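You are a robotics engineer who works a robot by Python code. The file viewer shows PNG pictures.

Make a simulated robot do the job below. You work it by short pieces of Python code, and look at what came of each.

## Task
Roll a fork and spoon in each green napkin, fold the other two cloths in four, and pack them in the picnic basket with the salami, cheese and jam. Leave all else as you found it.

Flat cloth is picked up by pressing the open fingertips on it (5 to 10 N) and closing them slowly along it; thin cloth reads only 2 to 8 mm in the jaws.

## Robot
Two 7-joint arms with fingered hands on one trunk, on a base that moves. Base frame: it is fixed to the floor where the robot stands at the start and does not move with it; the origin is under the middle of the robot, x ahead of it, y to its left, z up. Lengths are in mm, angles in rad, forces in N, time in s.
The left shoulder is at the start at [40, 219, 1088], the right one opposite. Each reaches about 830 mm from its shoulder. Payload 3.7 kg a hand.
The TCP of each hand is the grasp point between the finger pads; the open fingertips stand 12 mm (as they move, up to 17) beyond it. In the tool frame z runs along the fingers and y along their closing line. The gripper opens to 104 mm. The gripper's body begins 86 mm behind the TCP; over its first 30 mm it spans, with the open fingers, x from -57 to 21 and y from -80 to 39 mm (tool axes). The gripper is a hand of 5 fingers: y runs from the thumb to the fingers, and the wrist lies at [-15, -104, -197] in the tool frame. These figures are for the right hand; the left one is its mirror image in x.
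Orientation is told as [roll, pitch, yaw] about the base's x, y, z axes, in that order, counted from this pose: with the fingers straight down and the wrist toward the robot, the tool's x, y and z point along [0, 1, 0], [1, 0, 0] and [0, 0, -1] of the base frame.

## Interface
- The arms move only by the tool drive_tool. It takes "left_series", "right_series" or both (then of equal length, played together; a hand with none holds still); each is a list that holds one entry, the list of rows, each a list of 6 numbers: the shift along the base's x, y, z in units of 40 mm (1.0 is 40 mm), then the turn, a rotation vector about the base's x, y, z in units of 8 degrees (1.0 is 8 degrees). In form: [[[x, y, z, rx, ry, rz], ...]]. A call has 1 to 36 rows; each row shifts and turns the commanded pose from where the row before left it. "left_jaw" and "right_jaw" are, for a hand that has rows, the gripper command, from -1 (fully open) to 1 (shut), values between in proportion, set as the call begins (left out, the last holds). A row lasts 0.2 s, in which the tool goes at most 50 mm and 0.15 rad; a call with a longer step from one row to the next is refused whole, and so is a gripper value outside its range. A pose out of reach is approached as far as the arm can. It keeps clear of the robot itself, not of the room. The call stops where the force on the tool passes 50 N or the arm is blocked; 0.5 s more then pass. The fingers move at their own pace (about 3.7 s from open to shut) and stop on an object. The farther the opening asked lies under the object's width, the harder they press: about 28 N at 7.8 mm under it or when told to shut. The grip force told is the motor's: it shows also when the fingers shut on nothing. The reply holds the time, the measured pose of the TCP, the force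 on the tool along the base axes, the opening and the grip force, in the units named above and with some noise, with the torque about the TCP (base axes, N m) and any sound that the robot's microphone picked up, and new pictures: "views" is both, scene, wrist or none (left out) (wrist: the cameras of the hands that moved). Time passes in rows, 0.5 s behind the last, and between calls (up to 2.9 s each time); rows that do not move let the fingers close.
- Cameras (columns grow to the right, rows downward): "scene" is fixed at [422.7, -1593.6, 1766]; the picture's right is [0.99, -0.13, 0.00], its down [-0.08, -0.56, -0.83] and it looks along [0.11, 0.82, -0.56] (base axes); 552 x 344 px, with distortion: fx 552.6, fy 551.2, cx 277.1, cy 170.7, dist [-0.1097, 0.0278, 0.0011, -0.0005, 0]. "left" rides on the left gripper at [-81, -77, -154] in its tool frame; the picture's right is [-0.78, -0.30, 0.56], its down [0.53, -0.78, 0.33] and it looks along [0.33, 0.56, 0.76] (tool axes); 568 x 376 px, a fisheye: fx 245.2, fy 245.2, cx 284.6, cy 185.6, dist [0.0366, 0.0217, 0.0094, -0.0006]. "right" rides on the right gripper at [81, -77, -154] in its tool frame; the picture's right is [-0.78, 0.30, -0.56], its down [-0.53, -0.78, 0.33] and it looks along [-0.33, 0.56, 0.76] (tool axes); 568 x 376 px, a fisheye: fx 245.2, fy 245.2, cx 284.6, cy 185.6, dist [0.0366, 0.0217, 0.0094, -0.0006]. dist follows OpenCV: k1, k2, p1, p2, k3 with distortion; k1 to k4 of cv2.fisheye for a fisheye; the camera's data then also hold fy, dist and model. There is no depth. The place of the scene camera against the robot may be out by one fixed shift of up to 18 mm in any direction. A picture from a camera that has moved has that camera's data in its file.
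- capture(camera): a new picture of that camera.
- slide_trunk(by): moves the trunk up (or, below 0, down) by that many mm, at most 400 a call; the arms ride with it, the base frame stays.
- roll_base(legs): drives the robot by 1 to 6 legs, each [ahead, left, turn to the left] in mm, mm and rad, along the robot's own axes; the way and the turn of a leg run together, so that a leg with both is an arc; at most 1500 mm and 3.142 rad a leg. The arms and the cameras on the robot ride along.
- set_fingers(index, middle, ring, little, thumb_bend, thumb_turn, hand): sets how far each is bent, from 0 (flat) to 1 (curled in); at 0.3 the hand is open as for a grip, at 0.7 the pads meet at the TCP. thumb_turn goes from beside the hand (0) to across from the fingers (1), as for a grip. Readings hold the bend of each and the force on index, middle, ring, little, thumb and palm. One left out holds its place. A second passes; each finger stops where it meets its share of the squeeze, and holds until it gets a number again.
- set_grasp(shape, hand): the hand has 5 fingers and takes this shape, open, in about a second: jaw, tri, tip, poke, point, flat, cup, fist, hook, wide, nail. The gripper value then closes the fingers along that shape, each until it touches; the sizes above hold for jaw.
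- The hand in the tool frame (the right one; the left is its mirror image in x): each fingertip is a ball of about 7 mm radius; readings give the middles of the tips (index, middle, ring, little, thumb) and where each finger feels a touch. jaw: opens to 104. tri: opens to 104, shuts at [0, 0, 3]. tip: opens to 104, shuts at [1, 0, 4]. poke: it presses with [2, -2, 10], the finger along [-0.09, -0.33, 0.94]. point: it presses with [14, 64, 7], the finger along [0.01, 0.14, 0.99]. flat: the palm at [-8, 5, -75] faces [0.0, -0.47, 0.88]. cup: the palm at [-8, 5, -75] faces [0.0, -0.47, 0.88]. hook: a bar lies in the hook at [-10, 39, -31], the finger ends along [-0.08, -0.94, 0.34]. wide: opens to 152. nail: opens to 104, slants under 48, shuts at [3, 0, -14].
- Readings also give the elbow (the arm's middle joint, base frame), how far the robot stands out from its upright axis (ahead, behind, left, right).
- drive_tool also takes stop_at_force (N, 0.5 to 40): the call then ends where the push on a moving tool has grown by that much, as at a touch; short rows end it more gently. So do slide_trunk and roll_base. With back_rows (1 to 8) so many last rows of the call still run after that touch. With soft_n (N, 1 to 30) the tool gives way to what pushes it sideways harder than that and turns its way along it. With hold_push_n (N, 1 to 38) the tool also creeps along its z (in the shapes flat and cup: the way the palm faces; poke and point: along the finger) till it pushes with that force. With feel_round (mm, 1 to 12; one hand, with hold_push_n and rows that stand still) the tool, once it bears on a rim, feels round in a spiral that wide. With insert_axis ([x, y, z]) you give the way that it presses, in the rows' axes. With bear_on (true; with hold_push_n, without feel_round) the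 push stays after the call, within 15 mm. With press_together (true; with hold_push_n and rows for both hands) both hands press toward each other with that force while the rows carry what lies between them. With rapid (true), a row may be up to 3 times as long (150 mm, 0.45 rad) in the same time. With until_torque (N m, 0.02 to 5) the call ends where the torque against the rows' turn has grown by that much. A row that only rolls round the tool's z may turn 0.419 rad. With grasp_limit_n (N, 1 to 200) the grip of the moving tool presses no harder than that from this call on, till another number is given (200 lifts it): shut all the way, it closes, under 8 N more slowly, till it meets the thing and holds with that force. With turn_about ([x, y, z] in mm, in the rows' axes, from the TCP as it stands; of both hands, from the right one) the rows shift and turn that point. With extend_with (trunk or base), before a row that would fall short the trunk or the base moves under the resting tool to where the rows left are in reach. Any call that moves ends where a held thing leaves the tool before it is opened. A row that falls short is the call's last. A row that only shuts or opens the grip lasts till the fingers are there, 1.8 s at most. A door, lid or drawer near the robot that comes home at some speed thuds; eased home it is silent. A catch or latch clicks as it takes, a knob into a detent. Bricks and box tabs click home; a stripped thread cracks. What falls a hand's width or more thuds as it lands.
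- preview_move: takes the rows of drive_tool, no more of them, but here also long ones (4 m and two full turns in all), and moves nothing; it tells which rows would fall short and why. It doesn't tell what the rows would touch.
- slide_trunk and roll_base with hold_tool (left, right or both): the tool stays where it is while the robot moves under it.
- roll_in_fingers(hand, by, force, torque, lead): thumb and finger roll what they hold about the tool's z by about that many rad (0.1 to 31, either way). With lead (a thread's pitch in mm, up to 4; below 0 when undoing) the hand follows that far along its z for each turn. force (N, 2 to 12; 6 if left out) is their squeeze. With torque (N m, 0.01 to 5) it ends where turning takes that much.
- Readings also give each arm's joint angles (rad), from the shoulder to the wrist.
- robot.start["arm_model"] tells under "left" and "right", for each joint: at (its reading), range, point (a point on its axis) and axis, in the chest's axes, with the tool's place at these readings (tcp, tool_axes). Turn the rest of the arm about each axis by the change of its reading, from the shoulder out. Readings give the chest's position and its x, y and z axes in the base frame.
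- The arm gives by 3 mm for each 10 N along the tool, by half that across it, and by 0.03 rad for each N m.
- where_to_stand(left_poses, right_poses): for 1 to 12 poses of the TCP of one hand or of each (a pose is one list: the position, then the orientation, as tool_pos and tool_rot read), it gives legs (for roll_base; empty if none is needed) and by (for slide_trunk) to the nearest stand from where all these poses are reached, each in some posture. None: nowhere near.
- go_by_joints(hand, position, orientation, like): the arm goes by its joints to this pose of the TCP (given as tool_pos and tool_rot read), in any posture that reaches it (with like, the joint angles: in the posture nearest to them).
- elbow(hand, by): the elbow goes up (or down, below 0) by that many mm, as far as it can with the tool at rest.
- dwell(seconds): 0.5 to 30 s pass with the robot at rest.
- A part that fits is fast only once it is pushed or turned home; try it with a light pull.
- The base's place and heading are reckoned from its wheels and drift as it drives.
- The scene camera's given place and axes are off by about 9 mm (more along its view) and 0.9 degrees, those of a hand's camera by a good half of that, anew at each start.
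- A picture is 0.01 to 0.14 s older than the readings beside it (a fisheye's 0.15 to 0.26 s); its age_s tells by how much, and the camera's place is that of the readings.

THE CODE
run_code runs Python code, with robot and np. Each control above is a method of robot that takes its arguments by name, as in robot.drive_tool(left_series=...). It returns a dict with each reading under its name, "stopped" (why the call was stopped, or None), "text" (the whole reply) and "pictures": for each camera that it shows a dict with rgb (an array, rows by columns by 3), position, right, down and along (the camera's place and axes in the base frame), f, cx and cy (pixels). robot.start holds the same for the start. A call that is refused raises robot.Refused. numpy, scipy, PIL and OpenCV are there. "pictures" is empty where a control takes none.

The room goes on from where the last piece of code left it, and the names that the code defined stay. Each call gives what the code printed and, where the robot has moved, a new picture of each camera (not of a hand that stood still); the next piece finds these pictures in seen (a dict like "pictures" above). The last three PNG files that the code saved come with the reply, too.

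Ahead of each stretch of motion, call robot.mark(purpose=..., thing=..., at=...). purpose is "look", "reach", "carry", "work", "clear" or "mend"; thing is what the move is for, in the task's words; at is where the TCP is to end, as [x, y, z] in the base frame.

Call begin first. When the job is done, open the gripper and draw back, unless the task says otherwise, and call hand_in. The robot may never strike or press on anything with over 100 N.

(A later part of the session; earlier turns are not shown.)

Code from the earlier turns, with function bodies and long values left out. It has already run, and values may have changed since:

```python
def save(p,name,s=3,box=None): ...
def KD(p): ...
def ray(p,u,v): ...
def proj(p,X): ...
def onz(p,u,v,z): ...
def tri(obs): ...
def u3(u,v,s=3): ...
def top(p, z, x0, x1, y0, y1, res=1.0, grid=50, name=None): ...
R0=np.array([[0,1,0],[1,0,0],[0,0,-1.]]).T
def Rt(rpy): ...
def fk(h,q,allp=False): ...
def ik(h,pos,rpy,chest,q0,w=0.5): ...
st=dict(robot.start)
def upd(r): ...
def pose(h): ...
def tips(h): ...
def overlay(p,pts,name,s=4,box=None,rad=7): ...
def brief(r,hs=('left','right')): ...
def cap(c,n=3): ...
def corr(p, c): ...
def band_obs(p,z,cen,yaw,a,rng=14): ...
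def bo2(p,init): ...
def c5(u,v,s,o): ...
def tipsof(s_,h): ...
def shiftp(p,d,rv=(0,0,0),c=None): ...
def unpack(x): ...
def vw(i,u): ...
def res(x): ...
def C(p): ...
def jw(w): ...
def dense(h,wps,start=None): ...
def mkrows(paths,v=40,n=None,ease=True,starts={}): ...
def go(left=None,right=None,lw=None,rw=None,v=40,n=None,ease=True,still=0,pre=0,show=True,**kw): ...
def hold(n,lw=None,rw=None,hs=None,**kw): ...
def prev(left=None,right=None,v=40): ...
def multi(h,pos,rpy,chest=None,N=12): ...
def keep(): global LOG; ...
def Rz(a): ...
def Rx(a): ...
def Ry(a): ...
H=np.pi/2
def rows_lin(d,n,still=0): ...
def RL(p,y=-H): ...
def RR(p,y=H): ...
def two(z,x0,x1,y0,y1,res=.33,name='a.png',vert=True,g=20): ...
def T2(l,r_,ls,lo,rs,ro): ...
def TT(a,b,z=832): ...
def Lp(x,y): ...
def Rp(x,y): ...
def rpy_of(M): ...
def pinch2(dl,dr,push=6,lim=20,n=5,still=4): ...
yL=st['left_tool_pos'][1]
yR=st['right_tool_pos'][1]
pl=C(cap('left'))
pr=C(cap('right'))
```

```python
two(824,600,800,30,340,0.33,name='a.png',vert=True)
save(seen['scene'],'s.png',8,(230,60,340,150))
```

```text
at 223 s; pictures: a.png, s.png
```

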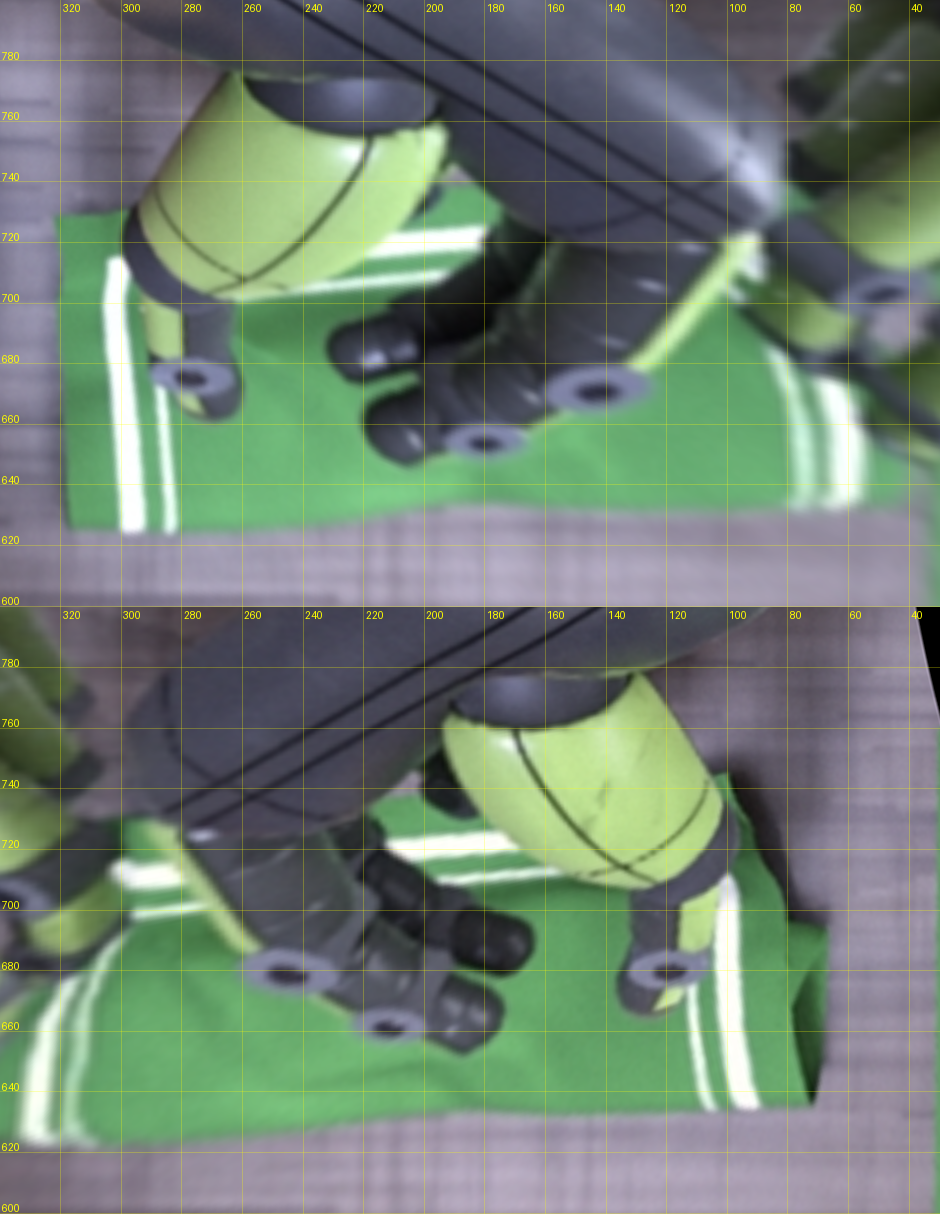

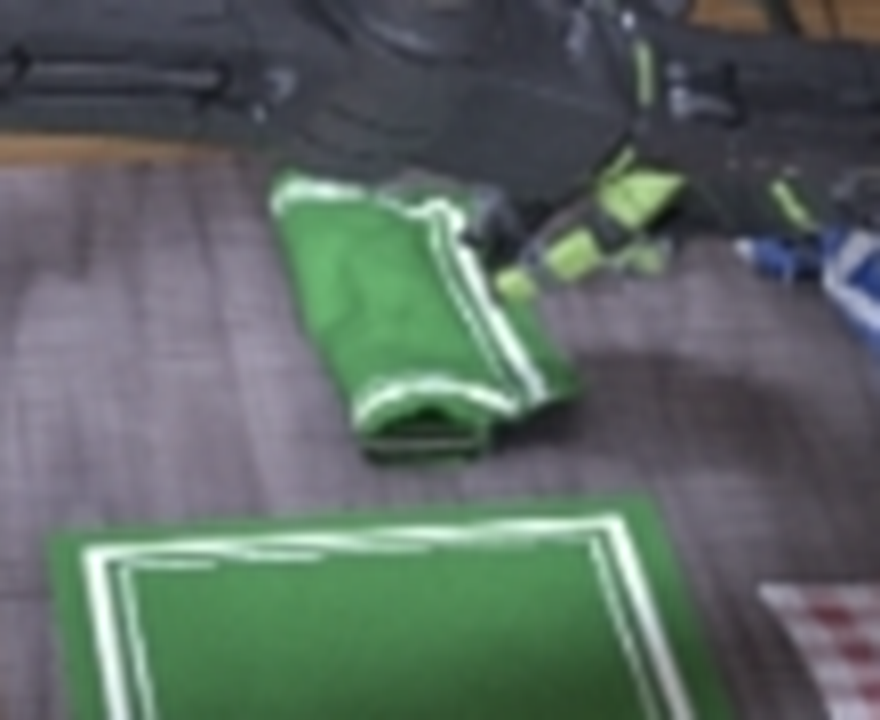

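```python
robot.mark(purpose='reach',thing='green napkin roll',at=[664,180,836])
Lw=[((700,272,925),RL(0.7)),((675,225,935),RL(0.25,-0.7)),((664,180,905),RL(0,0))]
Rw=[((695,110,925),RR(0.7)),((650,-10,965),RR(0.3)),((600,-110,965),RR(0))]
prev(left=Lw+[((664,180,836),RL(0,0))],right=Rw+[Rw[-1]])
```

```text
every row is in reach
left fingertips at the last pose, as now bent (base frame): [[683.0, 170.0, 832.0], [683.0, 188.0, 832.0], [657.0, 204.0, 892.0], [656.0, 215.0, 898.0], [644.0, 179.0, 833.0]]
right fingertips at the last pose, as now bent (base frame): [[591.0, -91.0, 961.0], [608.0, -91.0, 961.0], [624.0, -118.0, 1020.0], [635.0, -119.0, 1027.0], [599.0, -130.0, 962.0]]
at 223 s; pictures: scene
```

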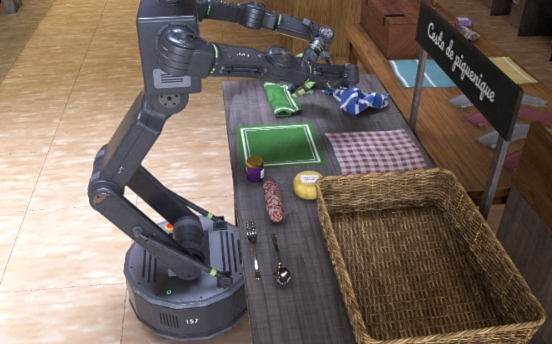

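```python
r=go(left=Lw,right=Rw,lw=100,v=32)
r=upd(robot.set_grasp(shape='jaw',hand='left'));brief(r,['left'])
pl=C(cap('left'));pr=C(cap('right'))
two(826,600,780,30,340,0.33,name='a.png',vert=True)
```

```text
t 229.0 stopped None
  left [664.5, 180.0, 905.5] [0.0, -0.002, 0.0] F [-0.1, -0.1, -0.2] w 93.6 gf 0.0 ff [0.1, 0.1, 0.0, 0.1, 0.0, 0.0] q [1.12, 0.94, -1.47, 2.46, 0.55, -1.56, 1.49] el [518.9, 486.2, 1100.1]
  right [598.6, -110.2, 965.2] [0.003, -0.005, 1.569] F [0.2, 0.1, -0.2] w 25.2 gf 0.1 ff [0.1, 0.0, 0.0, 0.0, 0.1, 0.0] q [1.09, 1.12, -1.13, 2.34, 1.7, -1.12, -0.44] el [480.9, -474.9, 1123.2]
t 230.1 stopped None
  left [664.3, 179.8, 905.5] [0.0, 0.0, -0.002] F [-0.1, -0.2, -0.1] w 102.8 gf 0.0 ff [0.1, 0.1, 0.1, 0.0, 0.1, 0.0] q [1.12, 0.94, -1.47, 2.46, 0.55, -1.56, 1.49] el [518.9, 486.2, 1100.1]
at 230 s; pictures: scene, right, left, a.png
```

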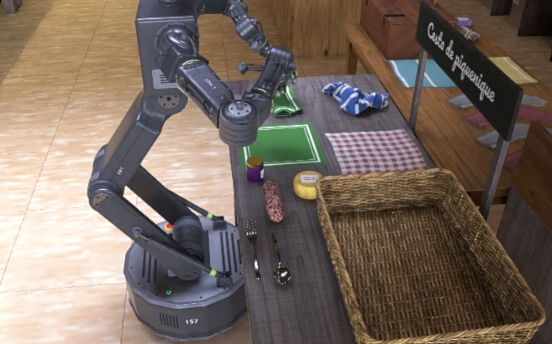

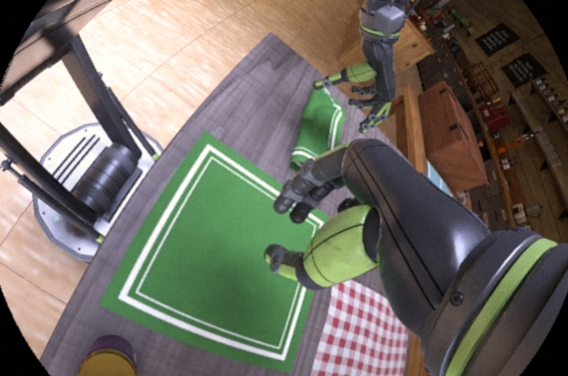

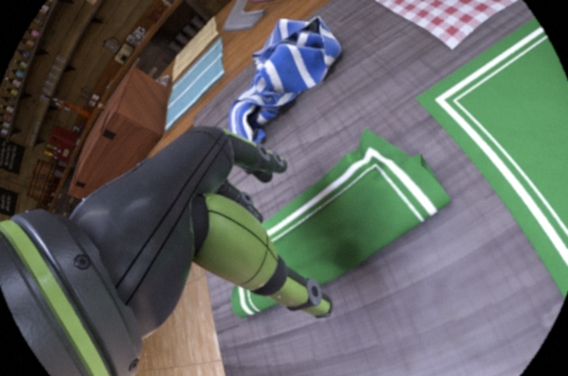

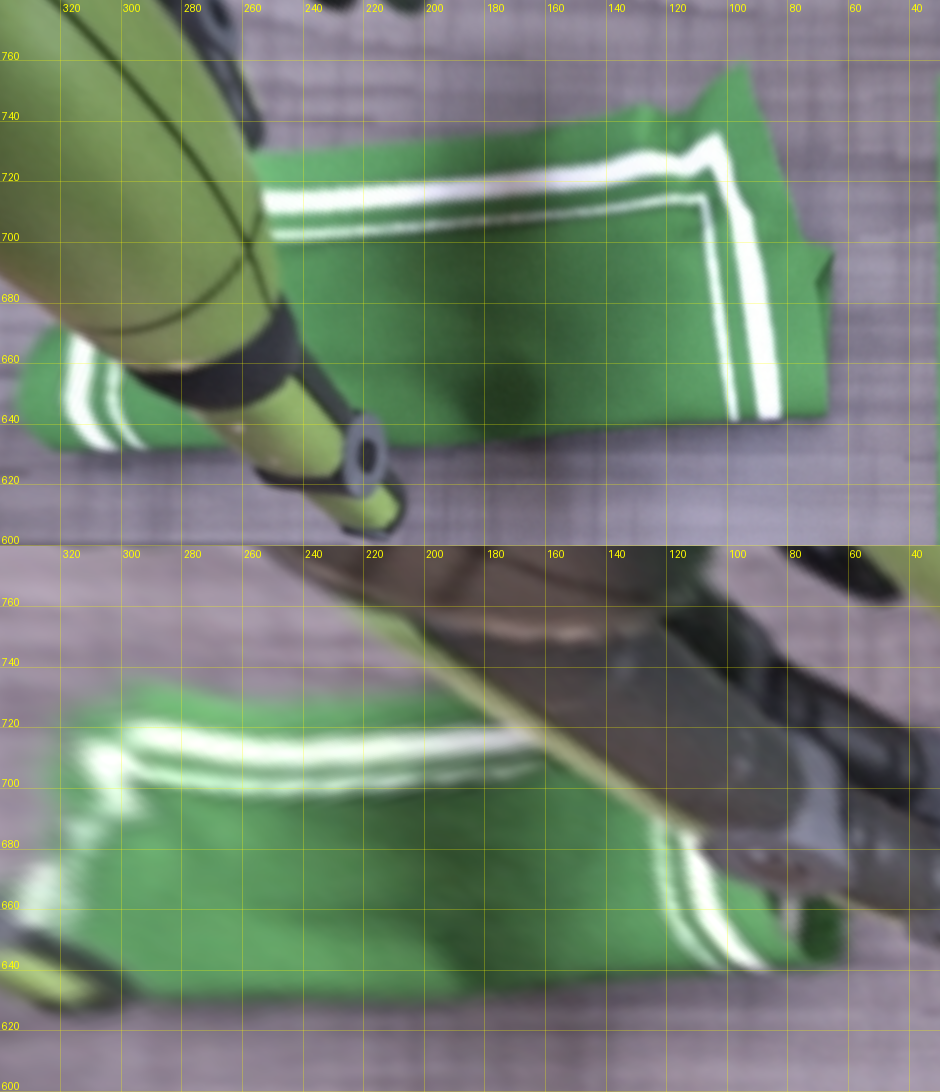

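```python
r=go(left=[((665,180,870),RL(0,0.04)),((665,180,836),RL(0,0.05))],lw=74,v=14,still=1)
keep()
r=hold(13,lw=0,grasp_limit_n=8)
print(tips('left').round(),st['left_touch'])
pl=C(cap('left'));pr=C(cap('right'))
save(pl,'l.png',3,(150,60,500,370));save(pr,'r.png',6,(260,40,420,200))
```

```text
t 232.0 stopped None
  left [665.0, 179.2, 835.9] [0.0, 0.005, 0.056] F [-0.1, 0.1, 0.3] w 72.8 gf 0.0 ff [0.0, 0.0, 0.1, 0.1, 0.0, 0.1] q [0.97, 0.9, -1.58, 2.34, 0.33, -1.48, 1.58] el [512.0, 475.9, 1066.9]
t 237.9 stopped None
  left [665.1, 179.2, 838.4] [0.002, 0.004, 0.054] F [-0.3, 0.5, 5.9] w 1.2 gf 4.9 ff [0.0, 0.0, 0.0, 0.0, 0.4, 0.0] q [0.98, 0.9, -1.57, 2.35, 0.34, -1.48, 1.57] el [512.9, 476.0, 1067.9]
[[669. 172. 835.]
 [669. 190. 834.]
 [664. 208. 838.]
 [706. 224. 852.]
 [649. 178. 835.]] [None, None, None, None, [0.5, -9.8, 7.6]]
at 238 s; pictures: scene, left, l.png, r.png
```

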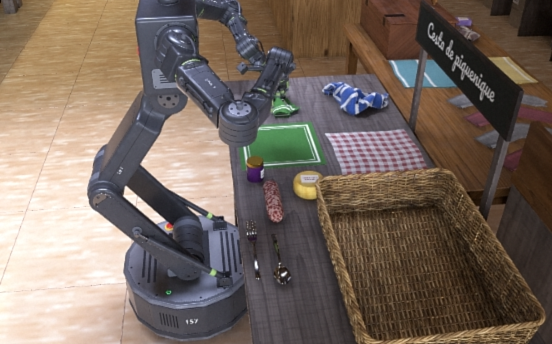

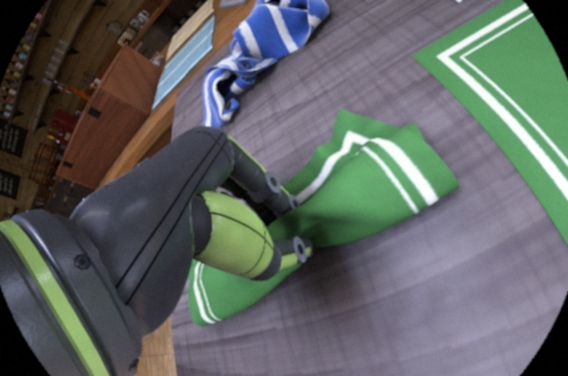

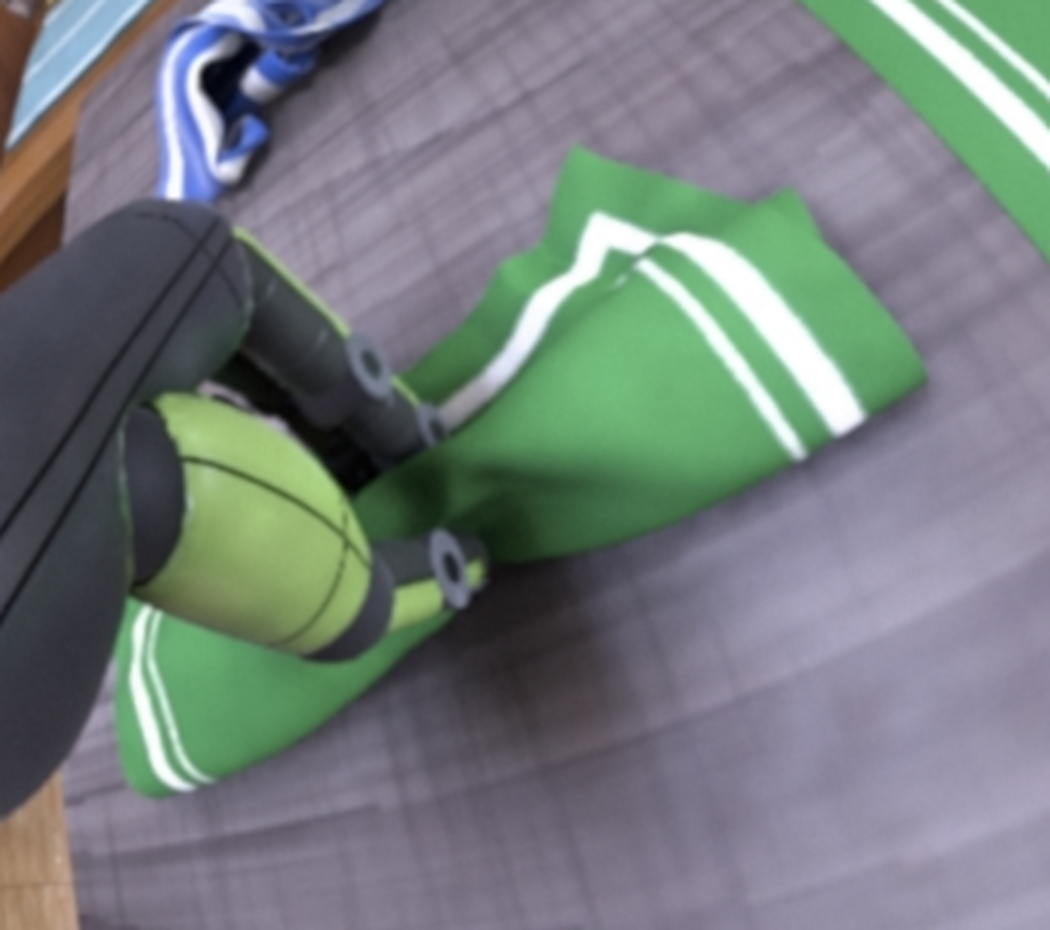

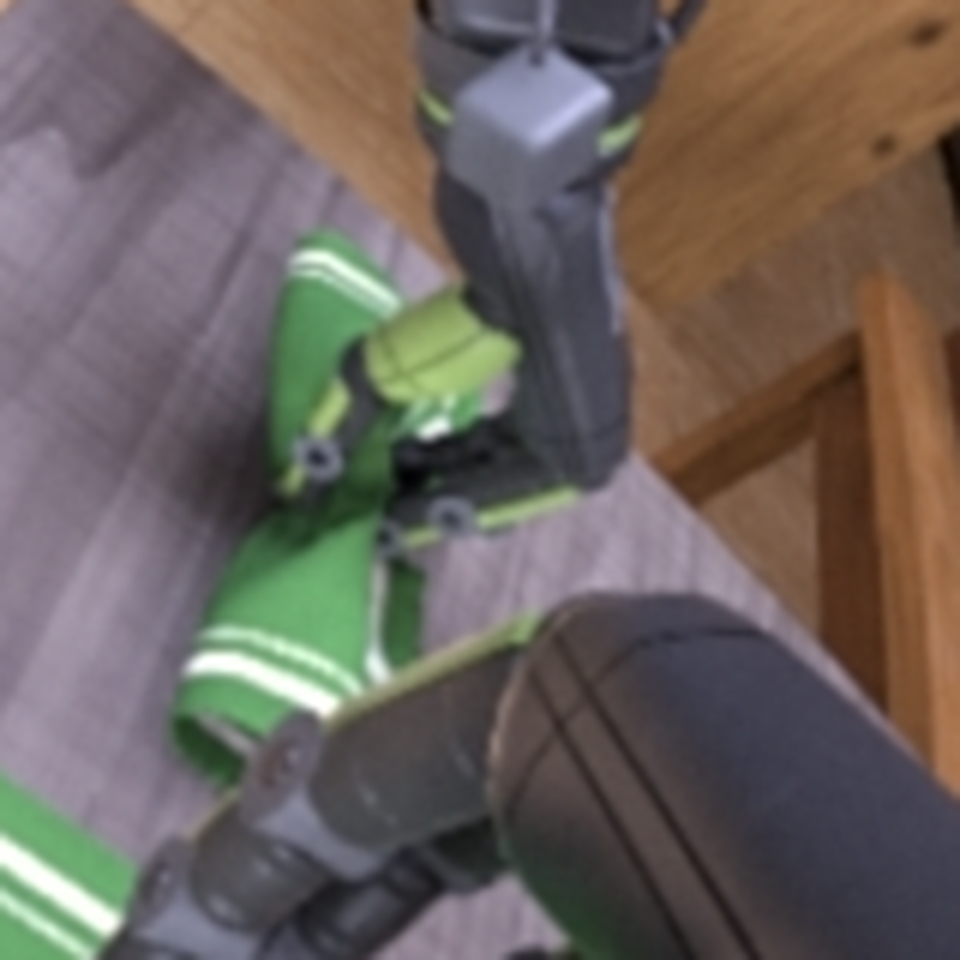

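```python
robot.mark(purpose='carry',thing='green napkin roll',at=[630,325,840])
r=go(left=[((665,179.5,872),RL(0,0.05))],lw=0,grasp_limit_n=16,v=6,pre=3,still=3)
print(tips('left').round(),st['left_touch'],r.get('left_mean force'))
pl=C(cap('left'));pr=C(cap('right'));ps=C(cap('scene'))
save(pl,'l.png',3,(150,60,500,370));save(pr,'r.png',6,(260,40,420,200));save(ps,'s.png',8,(230,50,340,150))
```

```text
t 241.5 stopped None
  left [665.0, 180.2, 869.7] [0.0, -0.002, 0.054] F [-0.1, -0.2, -1.1] w 0.0 gf 15.7 ff [0.1, 0.0, 0.1, 0.1, 0.8, 0.0] q [1.03, 0.92, -1.52, 2.41, 0.42, -1.54, 1.55] el [515.0, 480.1, 1080.1]
[[667. 172. 865.]
 [665. 192. 867.]
 [664. 209. 869.]
 [702. 225. 882.]
 [653. 178. 867.]] [None, None, None, None, [-1.4, -8.5, -8.1]] [-0.12, -0.12, -1.06]
at 244 s; pictures: scene, left, l.png, r.png, s.png
```

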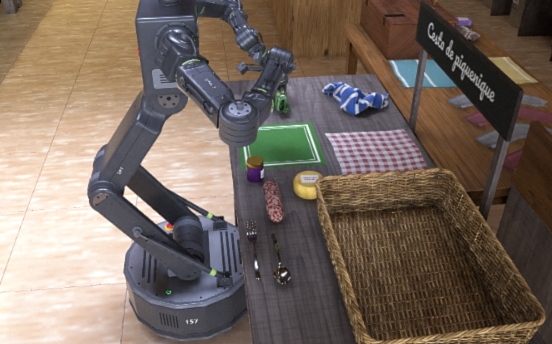

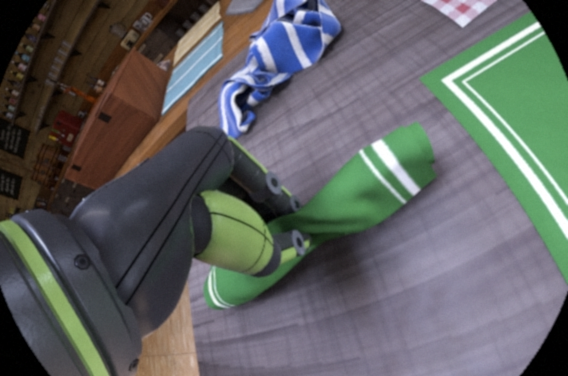

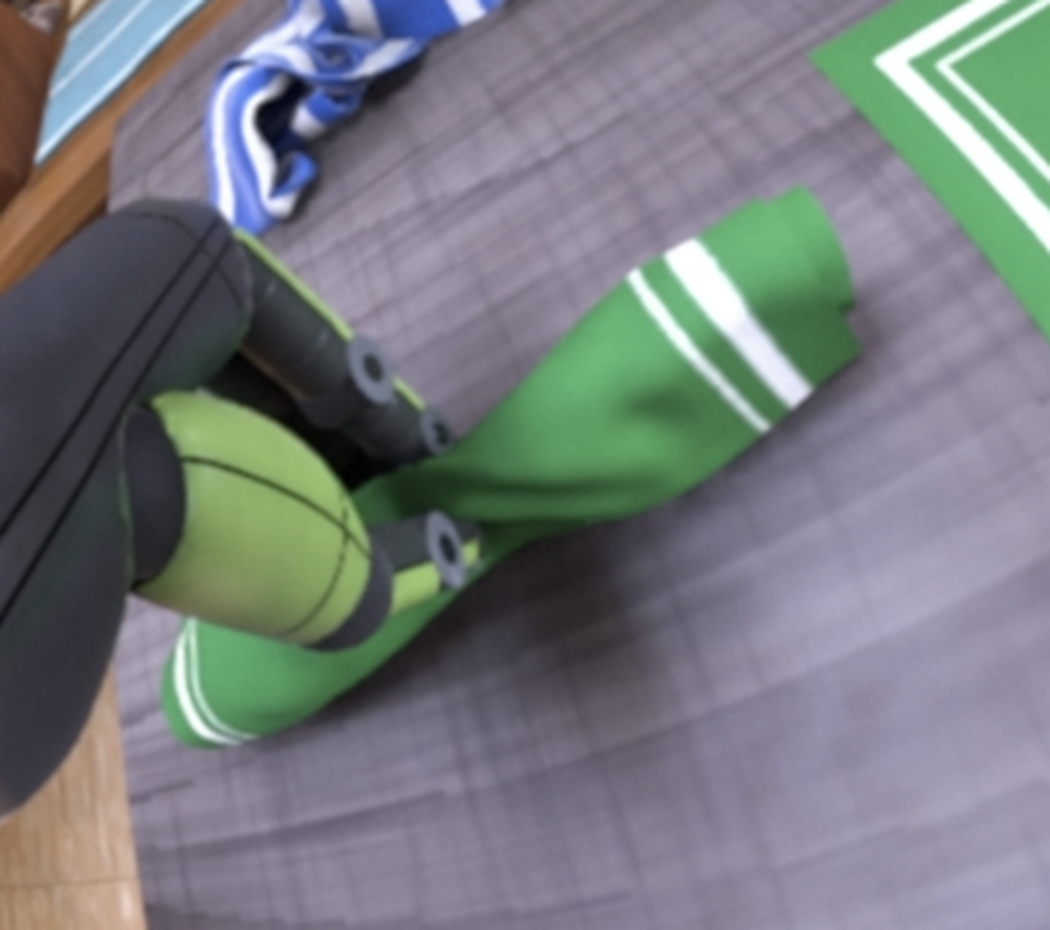

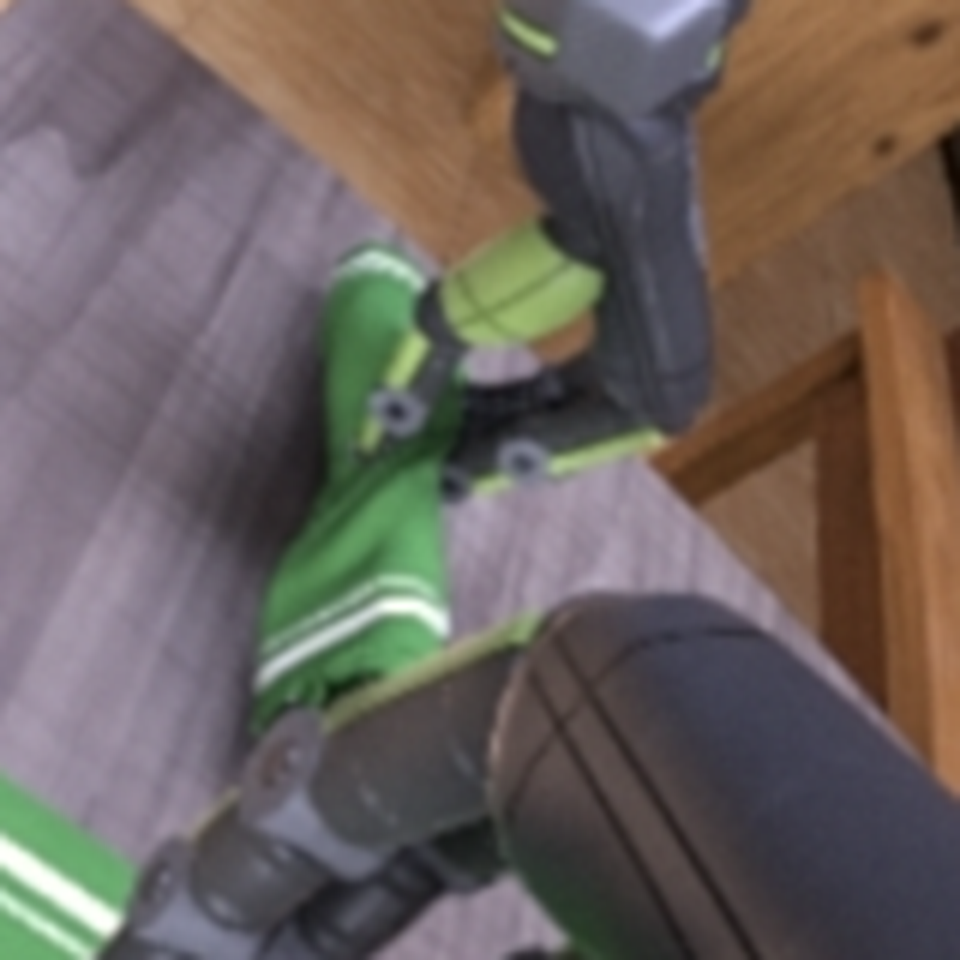

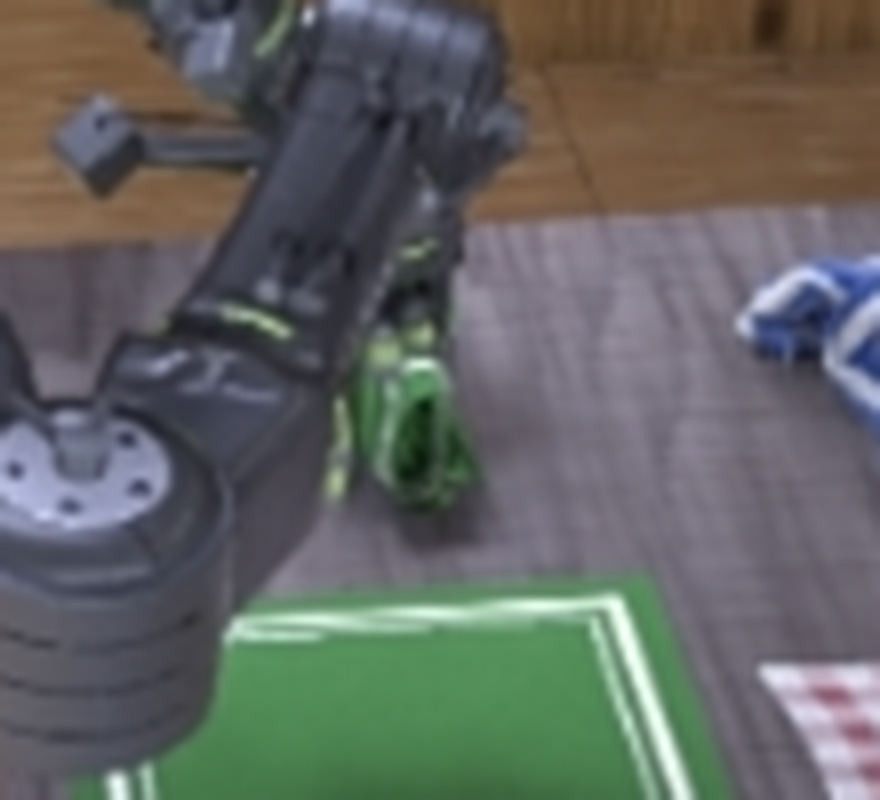

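```python
def RLx(t,y=-H): return Rx(t)@Rz(y)@R0
Lw=[((663,195,895),RL(0,-0.1)),((648,280,900),RL(0,-0.85)),((630,345,888),RL(0))]
prev(left=Lw+[((630,342,864),RL(0)),((630,324,850),RLx(0.22)),((630,306,845),RLx(0.35))],v=25)
r=go(left=Lw,v=16,still=2)
print(r.get('left_mean force'))
pl=C(cap('left'));pr=C(cap('right'));ps=C(cap('scene'))
save(pl,'l.png',3,(150,60,500,370));save(pr,'r.png',8,(250,20,380,140));save(ps,'s.png',8,(220,30,340,130))
```

```text
every row is in reach
left fingertips at the last pose, as now bent (base frame): [[628.0, 303.0, 840.0], [642.0, 306.0, 842.0], [658.0, 305.0, 844.0], [673.0, 276.0, 847.0], [630.0, 317.0, 846.0]]
Traceback (most recent call last):
  File "code96", line 5, in <module>
    r=go(left=Lw,v=16,still=2)
  File "code9", line 40, in go
    r=upd(robot.drive_tool(**a,**kw))
          ~~~~~~~~~~~~~~~~^^^^^^^^^^
Refused: the rows must be a list of 1 to 36 entries
at 245 s; pictures: scene
```

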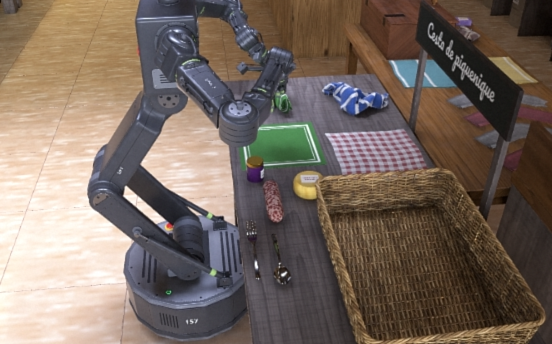

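```python
r=go(left=Lw,n=22,still=2)
print(r.get('left_mean force'))
pl=C(cap('left'));pr=C(cap('right'));ps=C(cap('scene'))
save(pl,'l.png',3,(150,60,500,370));save(pr,'r.png',8,(250,20,380,140));save(ps,'s.png',8,(220,30,340,130))
```

```text
t 250.5 stopped None
  left [629.9, 344.5, 888.4] [0.0, 0.002, -1.574] F [0.1, -0.2, -1.0] w 0.0 gf 16.0 ff [0.0, 0.1, 0.0, 0.0, 0.3, 0.1] q [1.14, 1.47, -1.44, 1.92, 2.08, -1.08, -1.37] el [382.9, 554.1, 1168.0]
[0.05, -0.2, -1.12]
at 251 s; pictures: scene, left, l.png, r.png, s.png
```

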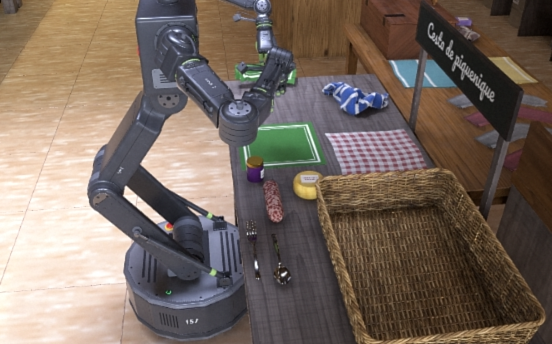

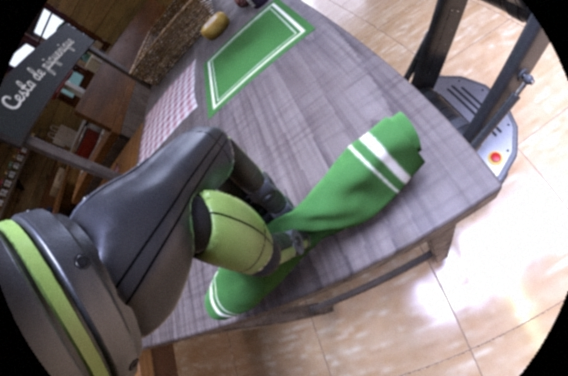

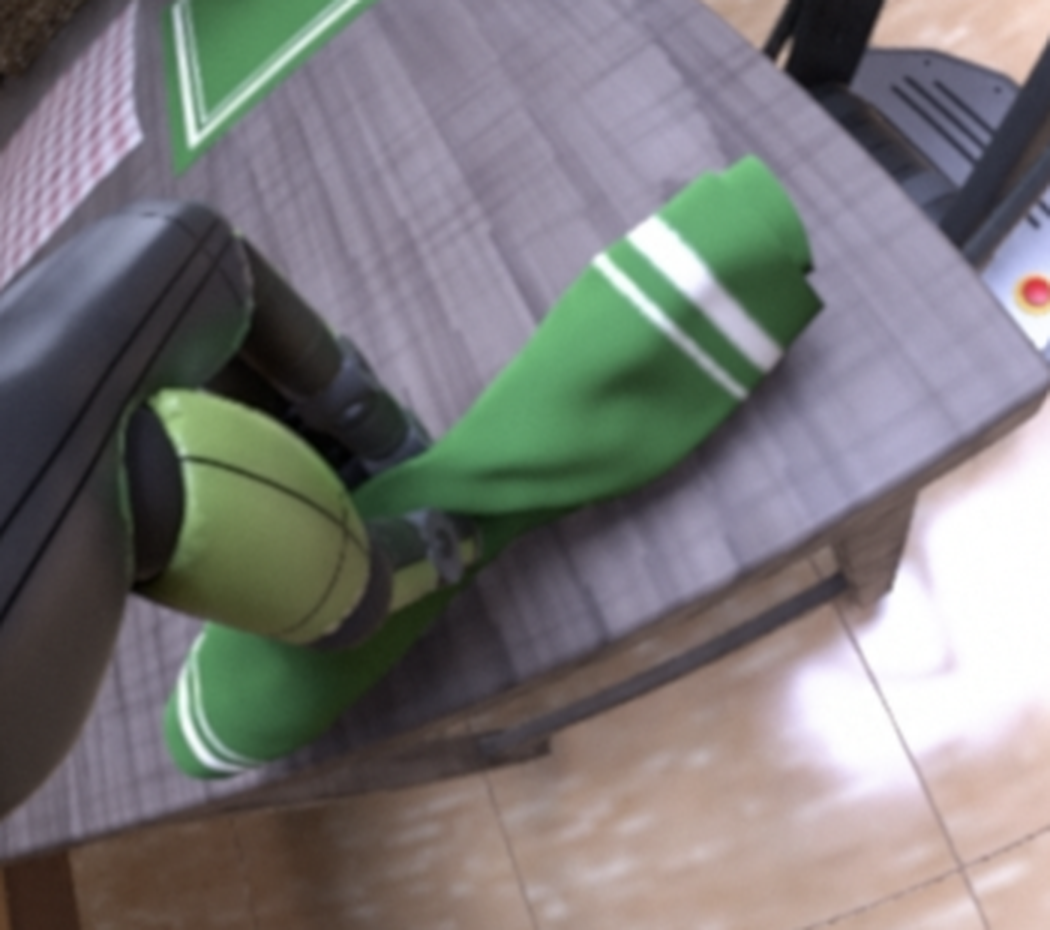

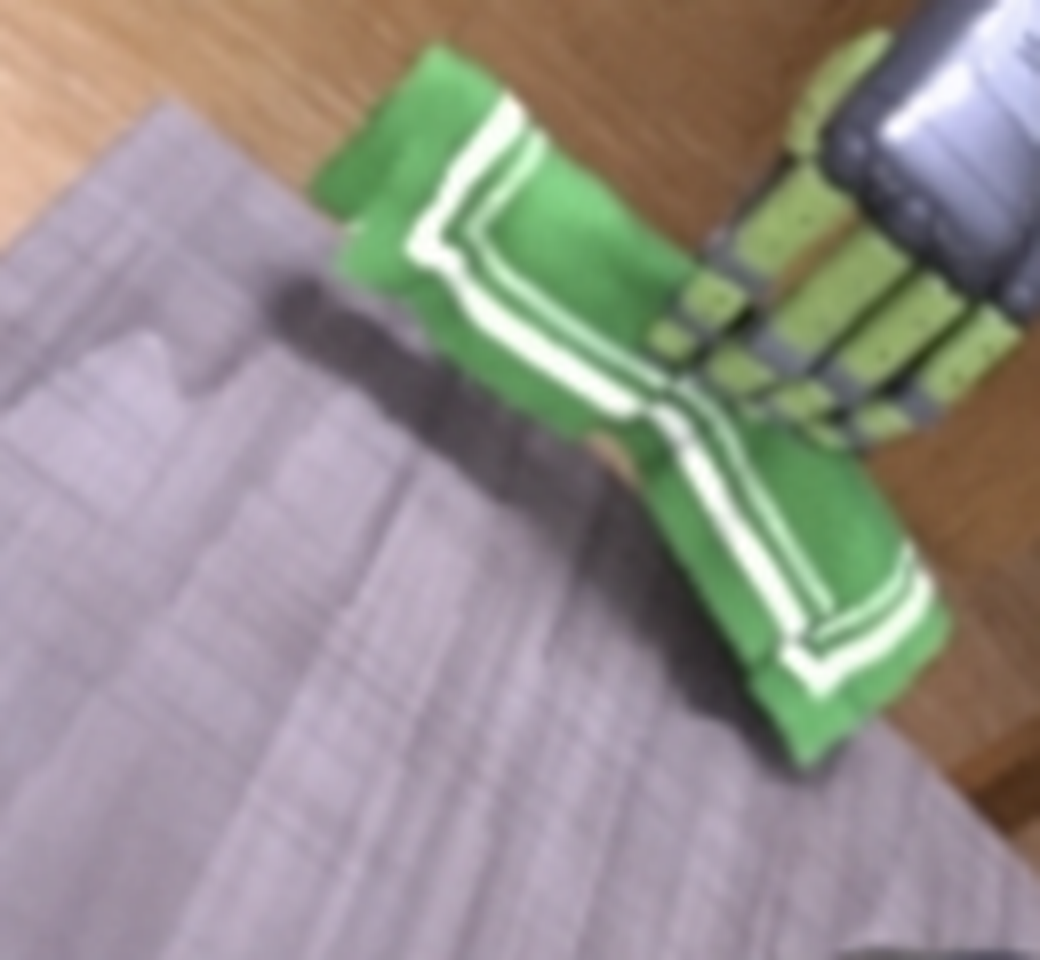

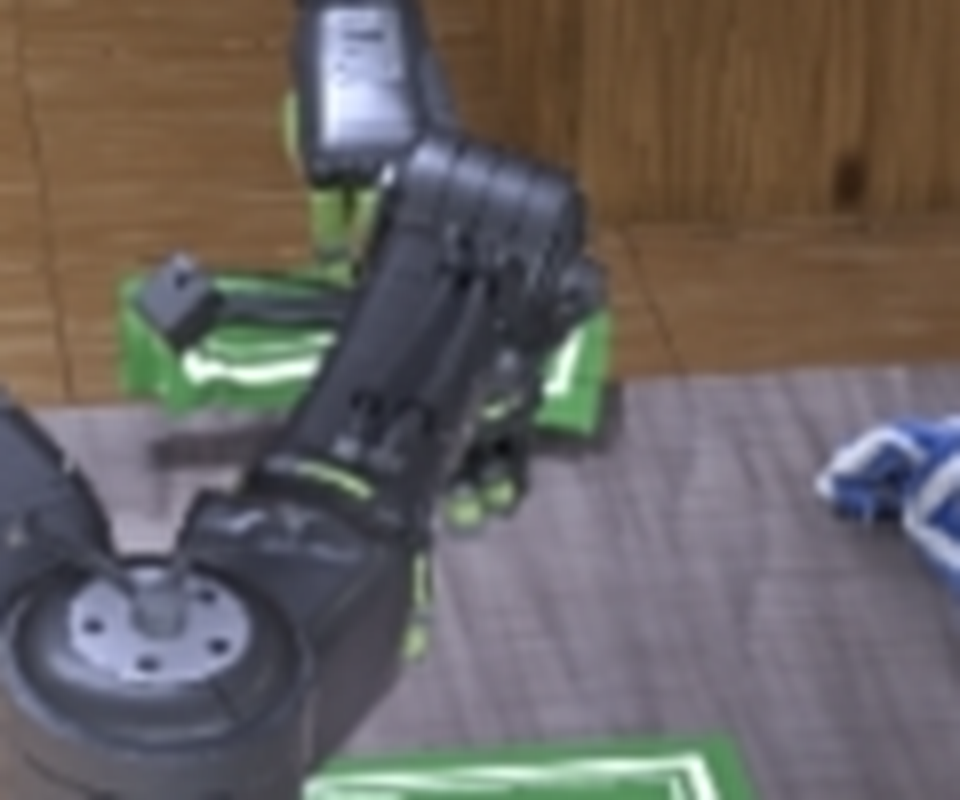

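```python
r=go(left=[((630,338,872),RL(0)),((630,325,858),RLx(0.12)),((630,310,848),RLx(0.25)),((630,296,845),RLx(0.35))],v=9,still=2)
print(r.get('left_mean force'))
pl=C(cap('left'));pr=C(cap('right'));ps=C(cap('scene'))
save(pl,'l.png',3,(150,60,500,370));save(pr,'r.png',8,(250,30,380,150))
```

```text
t 254.7 stopped None
  left [629.7, 295.9, 844.4] [-0.009, 0.349, -1.576] F [0.0, 0.2, -0.4] w 0.0 gf 16.0 ff [0.1, 0.0, 0.1, 0.0, 0.2, 0.1] q [1.22, 1.23, -1.59, 2.09, 1.5, -1.1, -0.76] el [451.8, 533.1, 1144.0]
[-0.06, 0.29, -0.57]
at 255 s; pictures: scene, left, l.png, r.png
```

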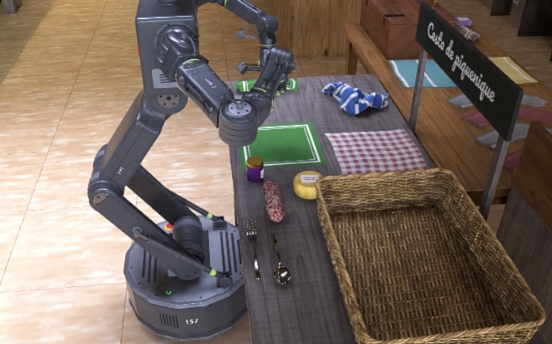

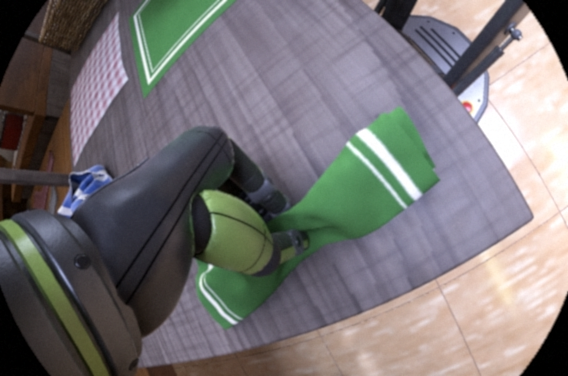

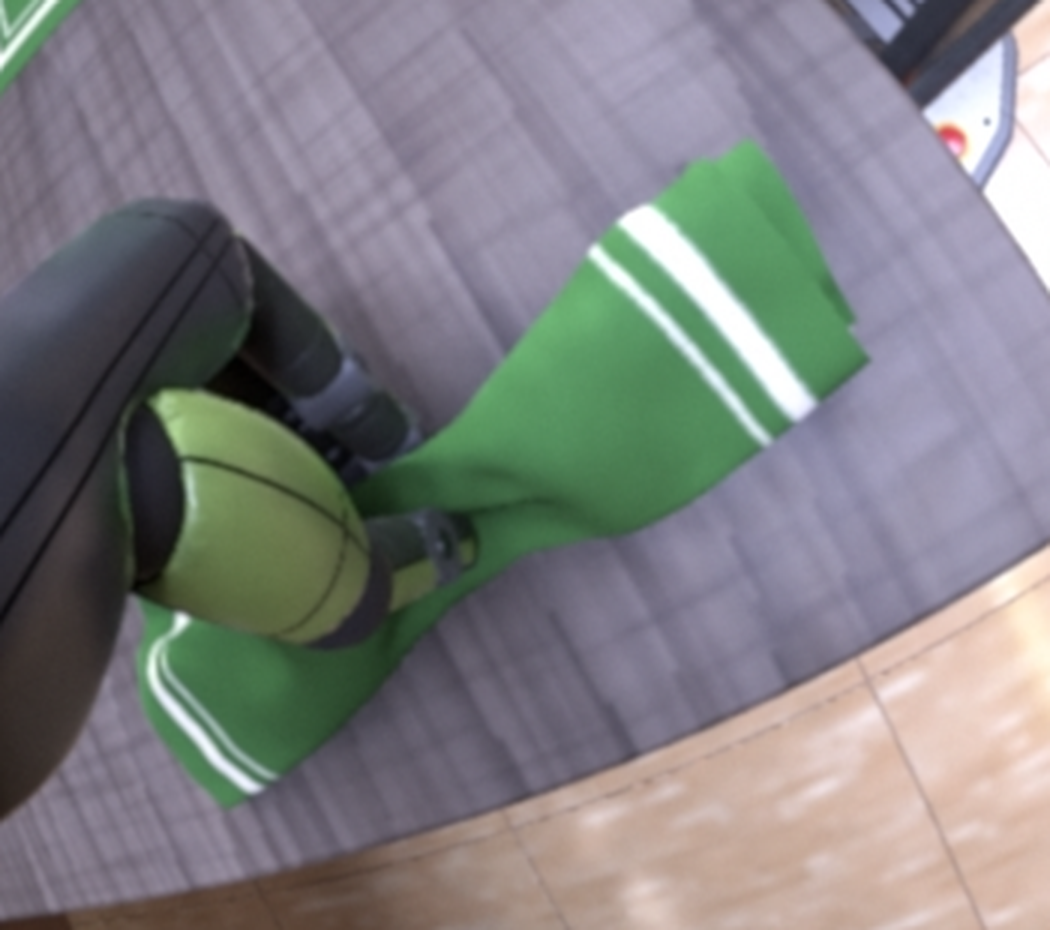

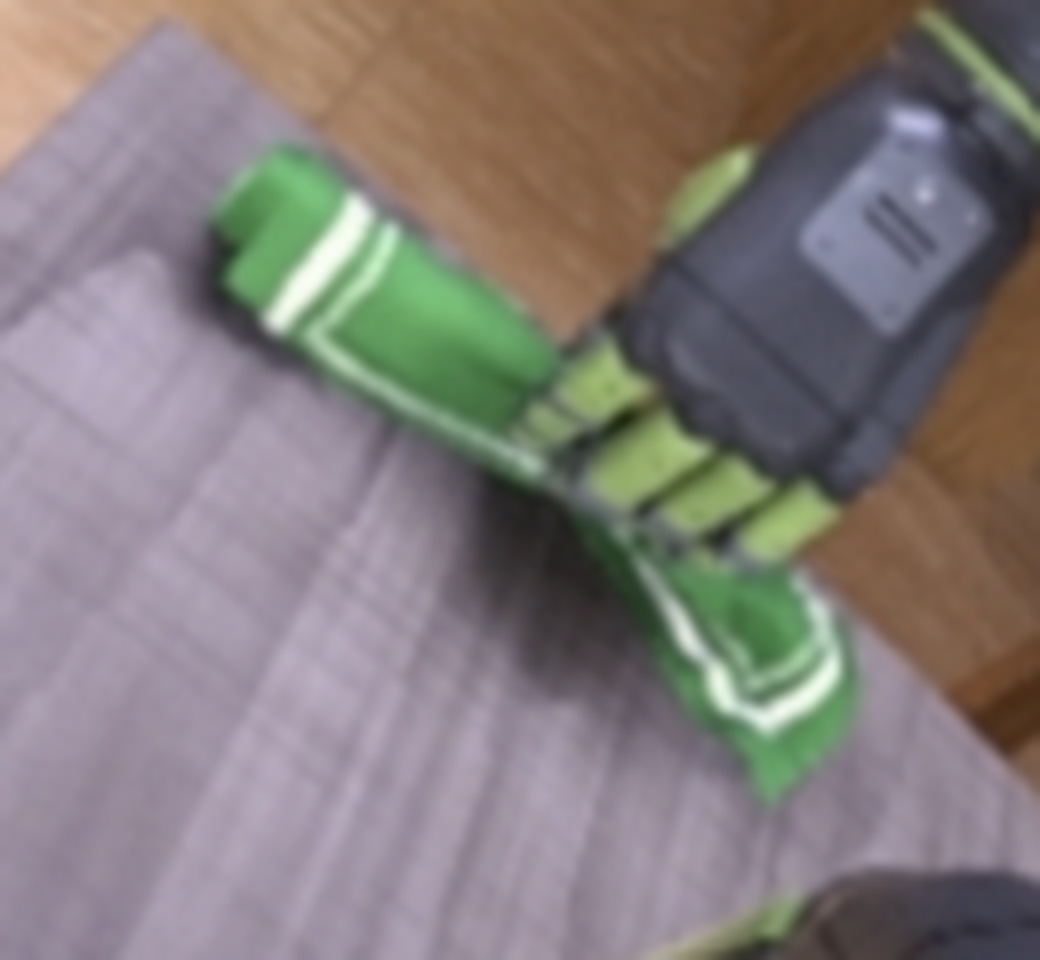

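```python
robot.mark(purpose='clear',thing='green napkin roll',at=[600,270,950])
r=hold(6,lw=40)
r=go(left=[((630,290,875),RLx(0.3)),((615,275,930),RL(0))],v=20)
pl=C(cap('left'));pr=C(cap('right'));ps=C(cap('scene'))
save(pl,'l.png',3,(150,60,500,370));save(pr,'r.png',8,(250,30,380,150));top(pl,832,490,790,220,400,0.33,20,name='a.png')
```

```text
t 256.9 stopped None
  left [629.4, 295.5, 844.7] [-0.007, 0.349, -1.576] F [-0.2, 0.3, -0.1] w 39.2 gf 0.1 ff [0.1, 0.0, 0.0, 0.0, 0.0, 0.1] q [1.22, 1.23, -1.59, 2.09, 1.5, -1.1, -0.76] el [451.8, 533.1, 1144.0]
t 259.1 stopped None
  left [615.4, 275.1, 930.6] [0.0, -0.003, -1.567] F [0.1, -0.2, 0.0] w 39.2 gf 0.1 ff [0.1, 0.0, 0.0, 0.0, 0.1, 0.0] q [1.24, 1.44, -1.44, 2.14, 1.99, -1.05, -1.05] el [395.1, 552.1, 1171.0]
at 259 s; pictures: scene, left, l.png, r.png, a.png
```

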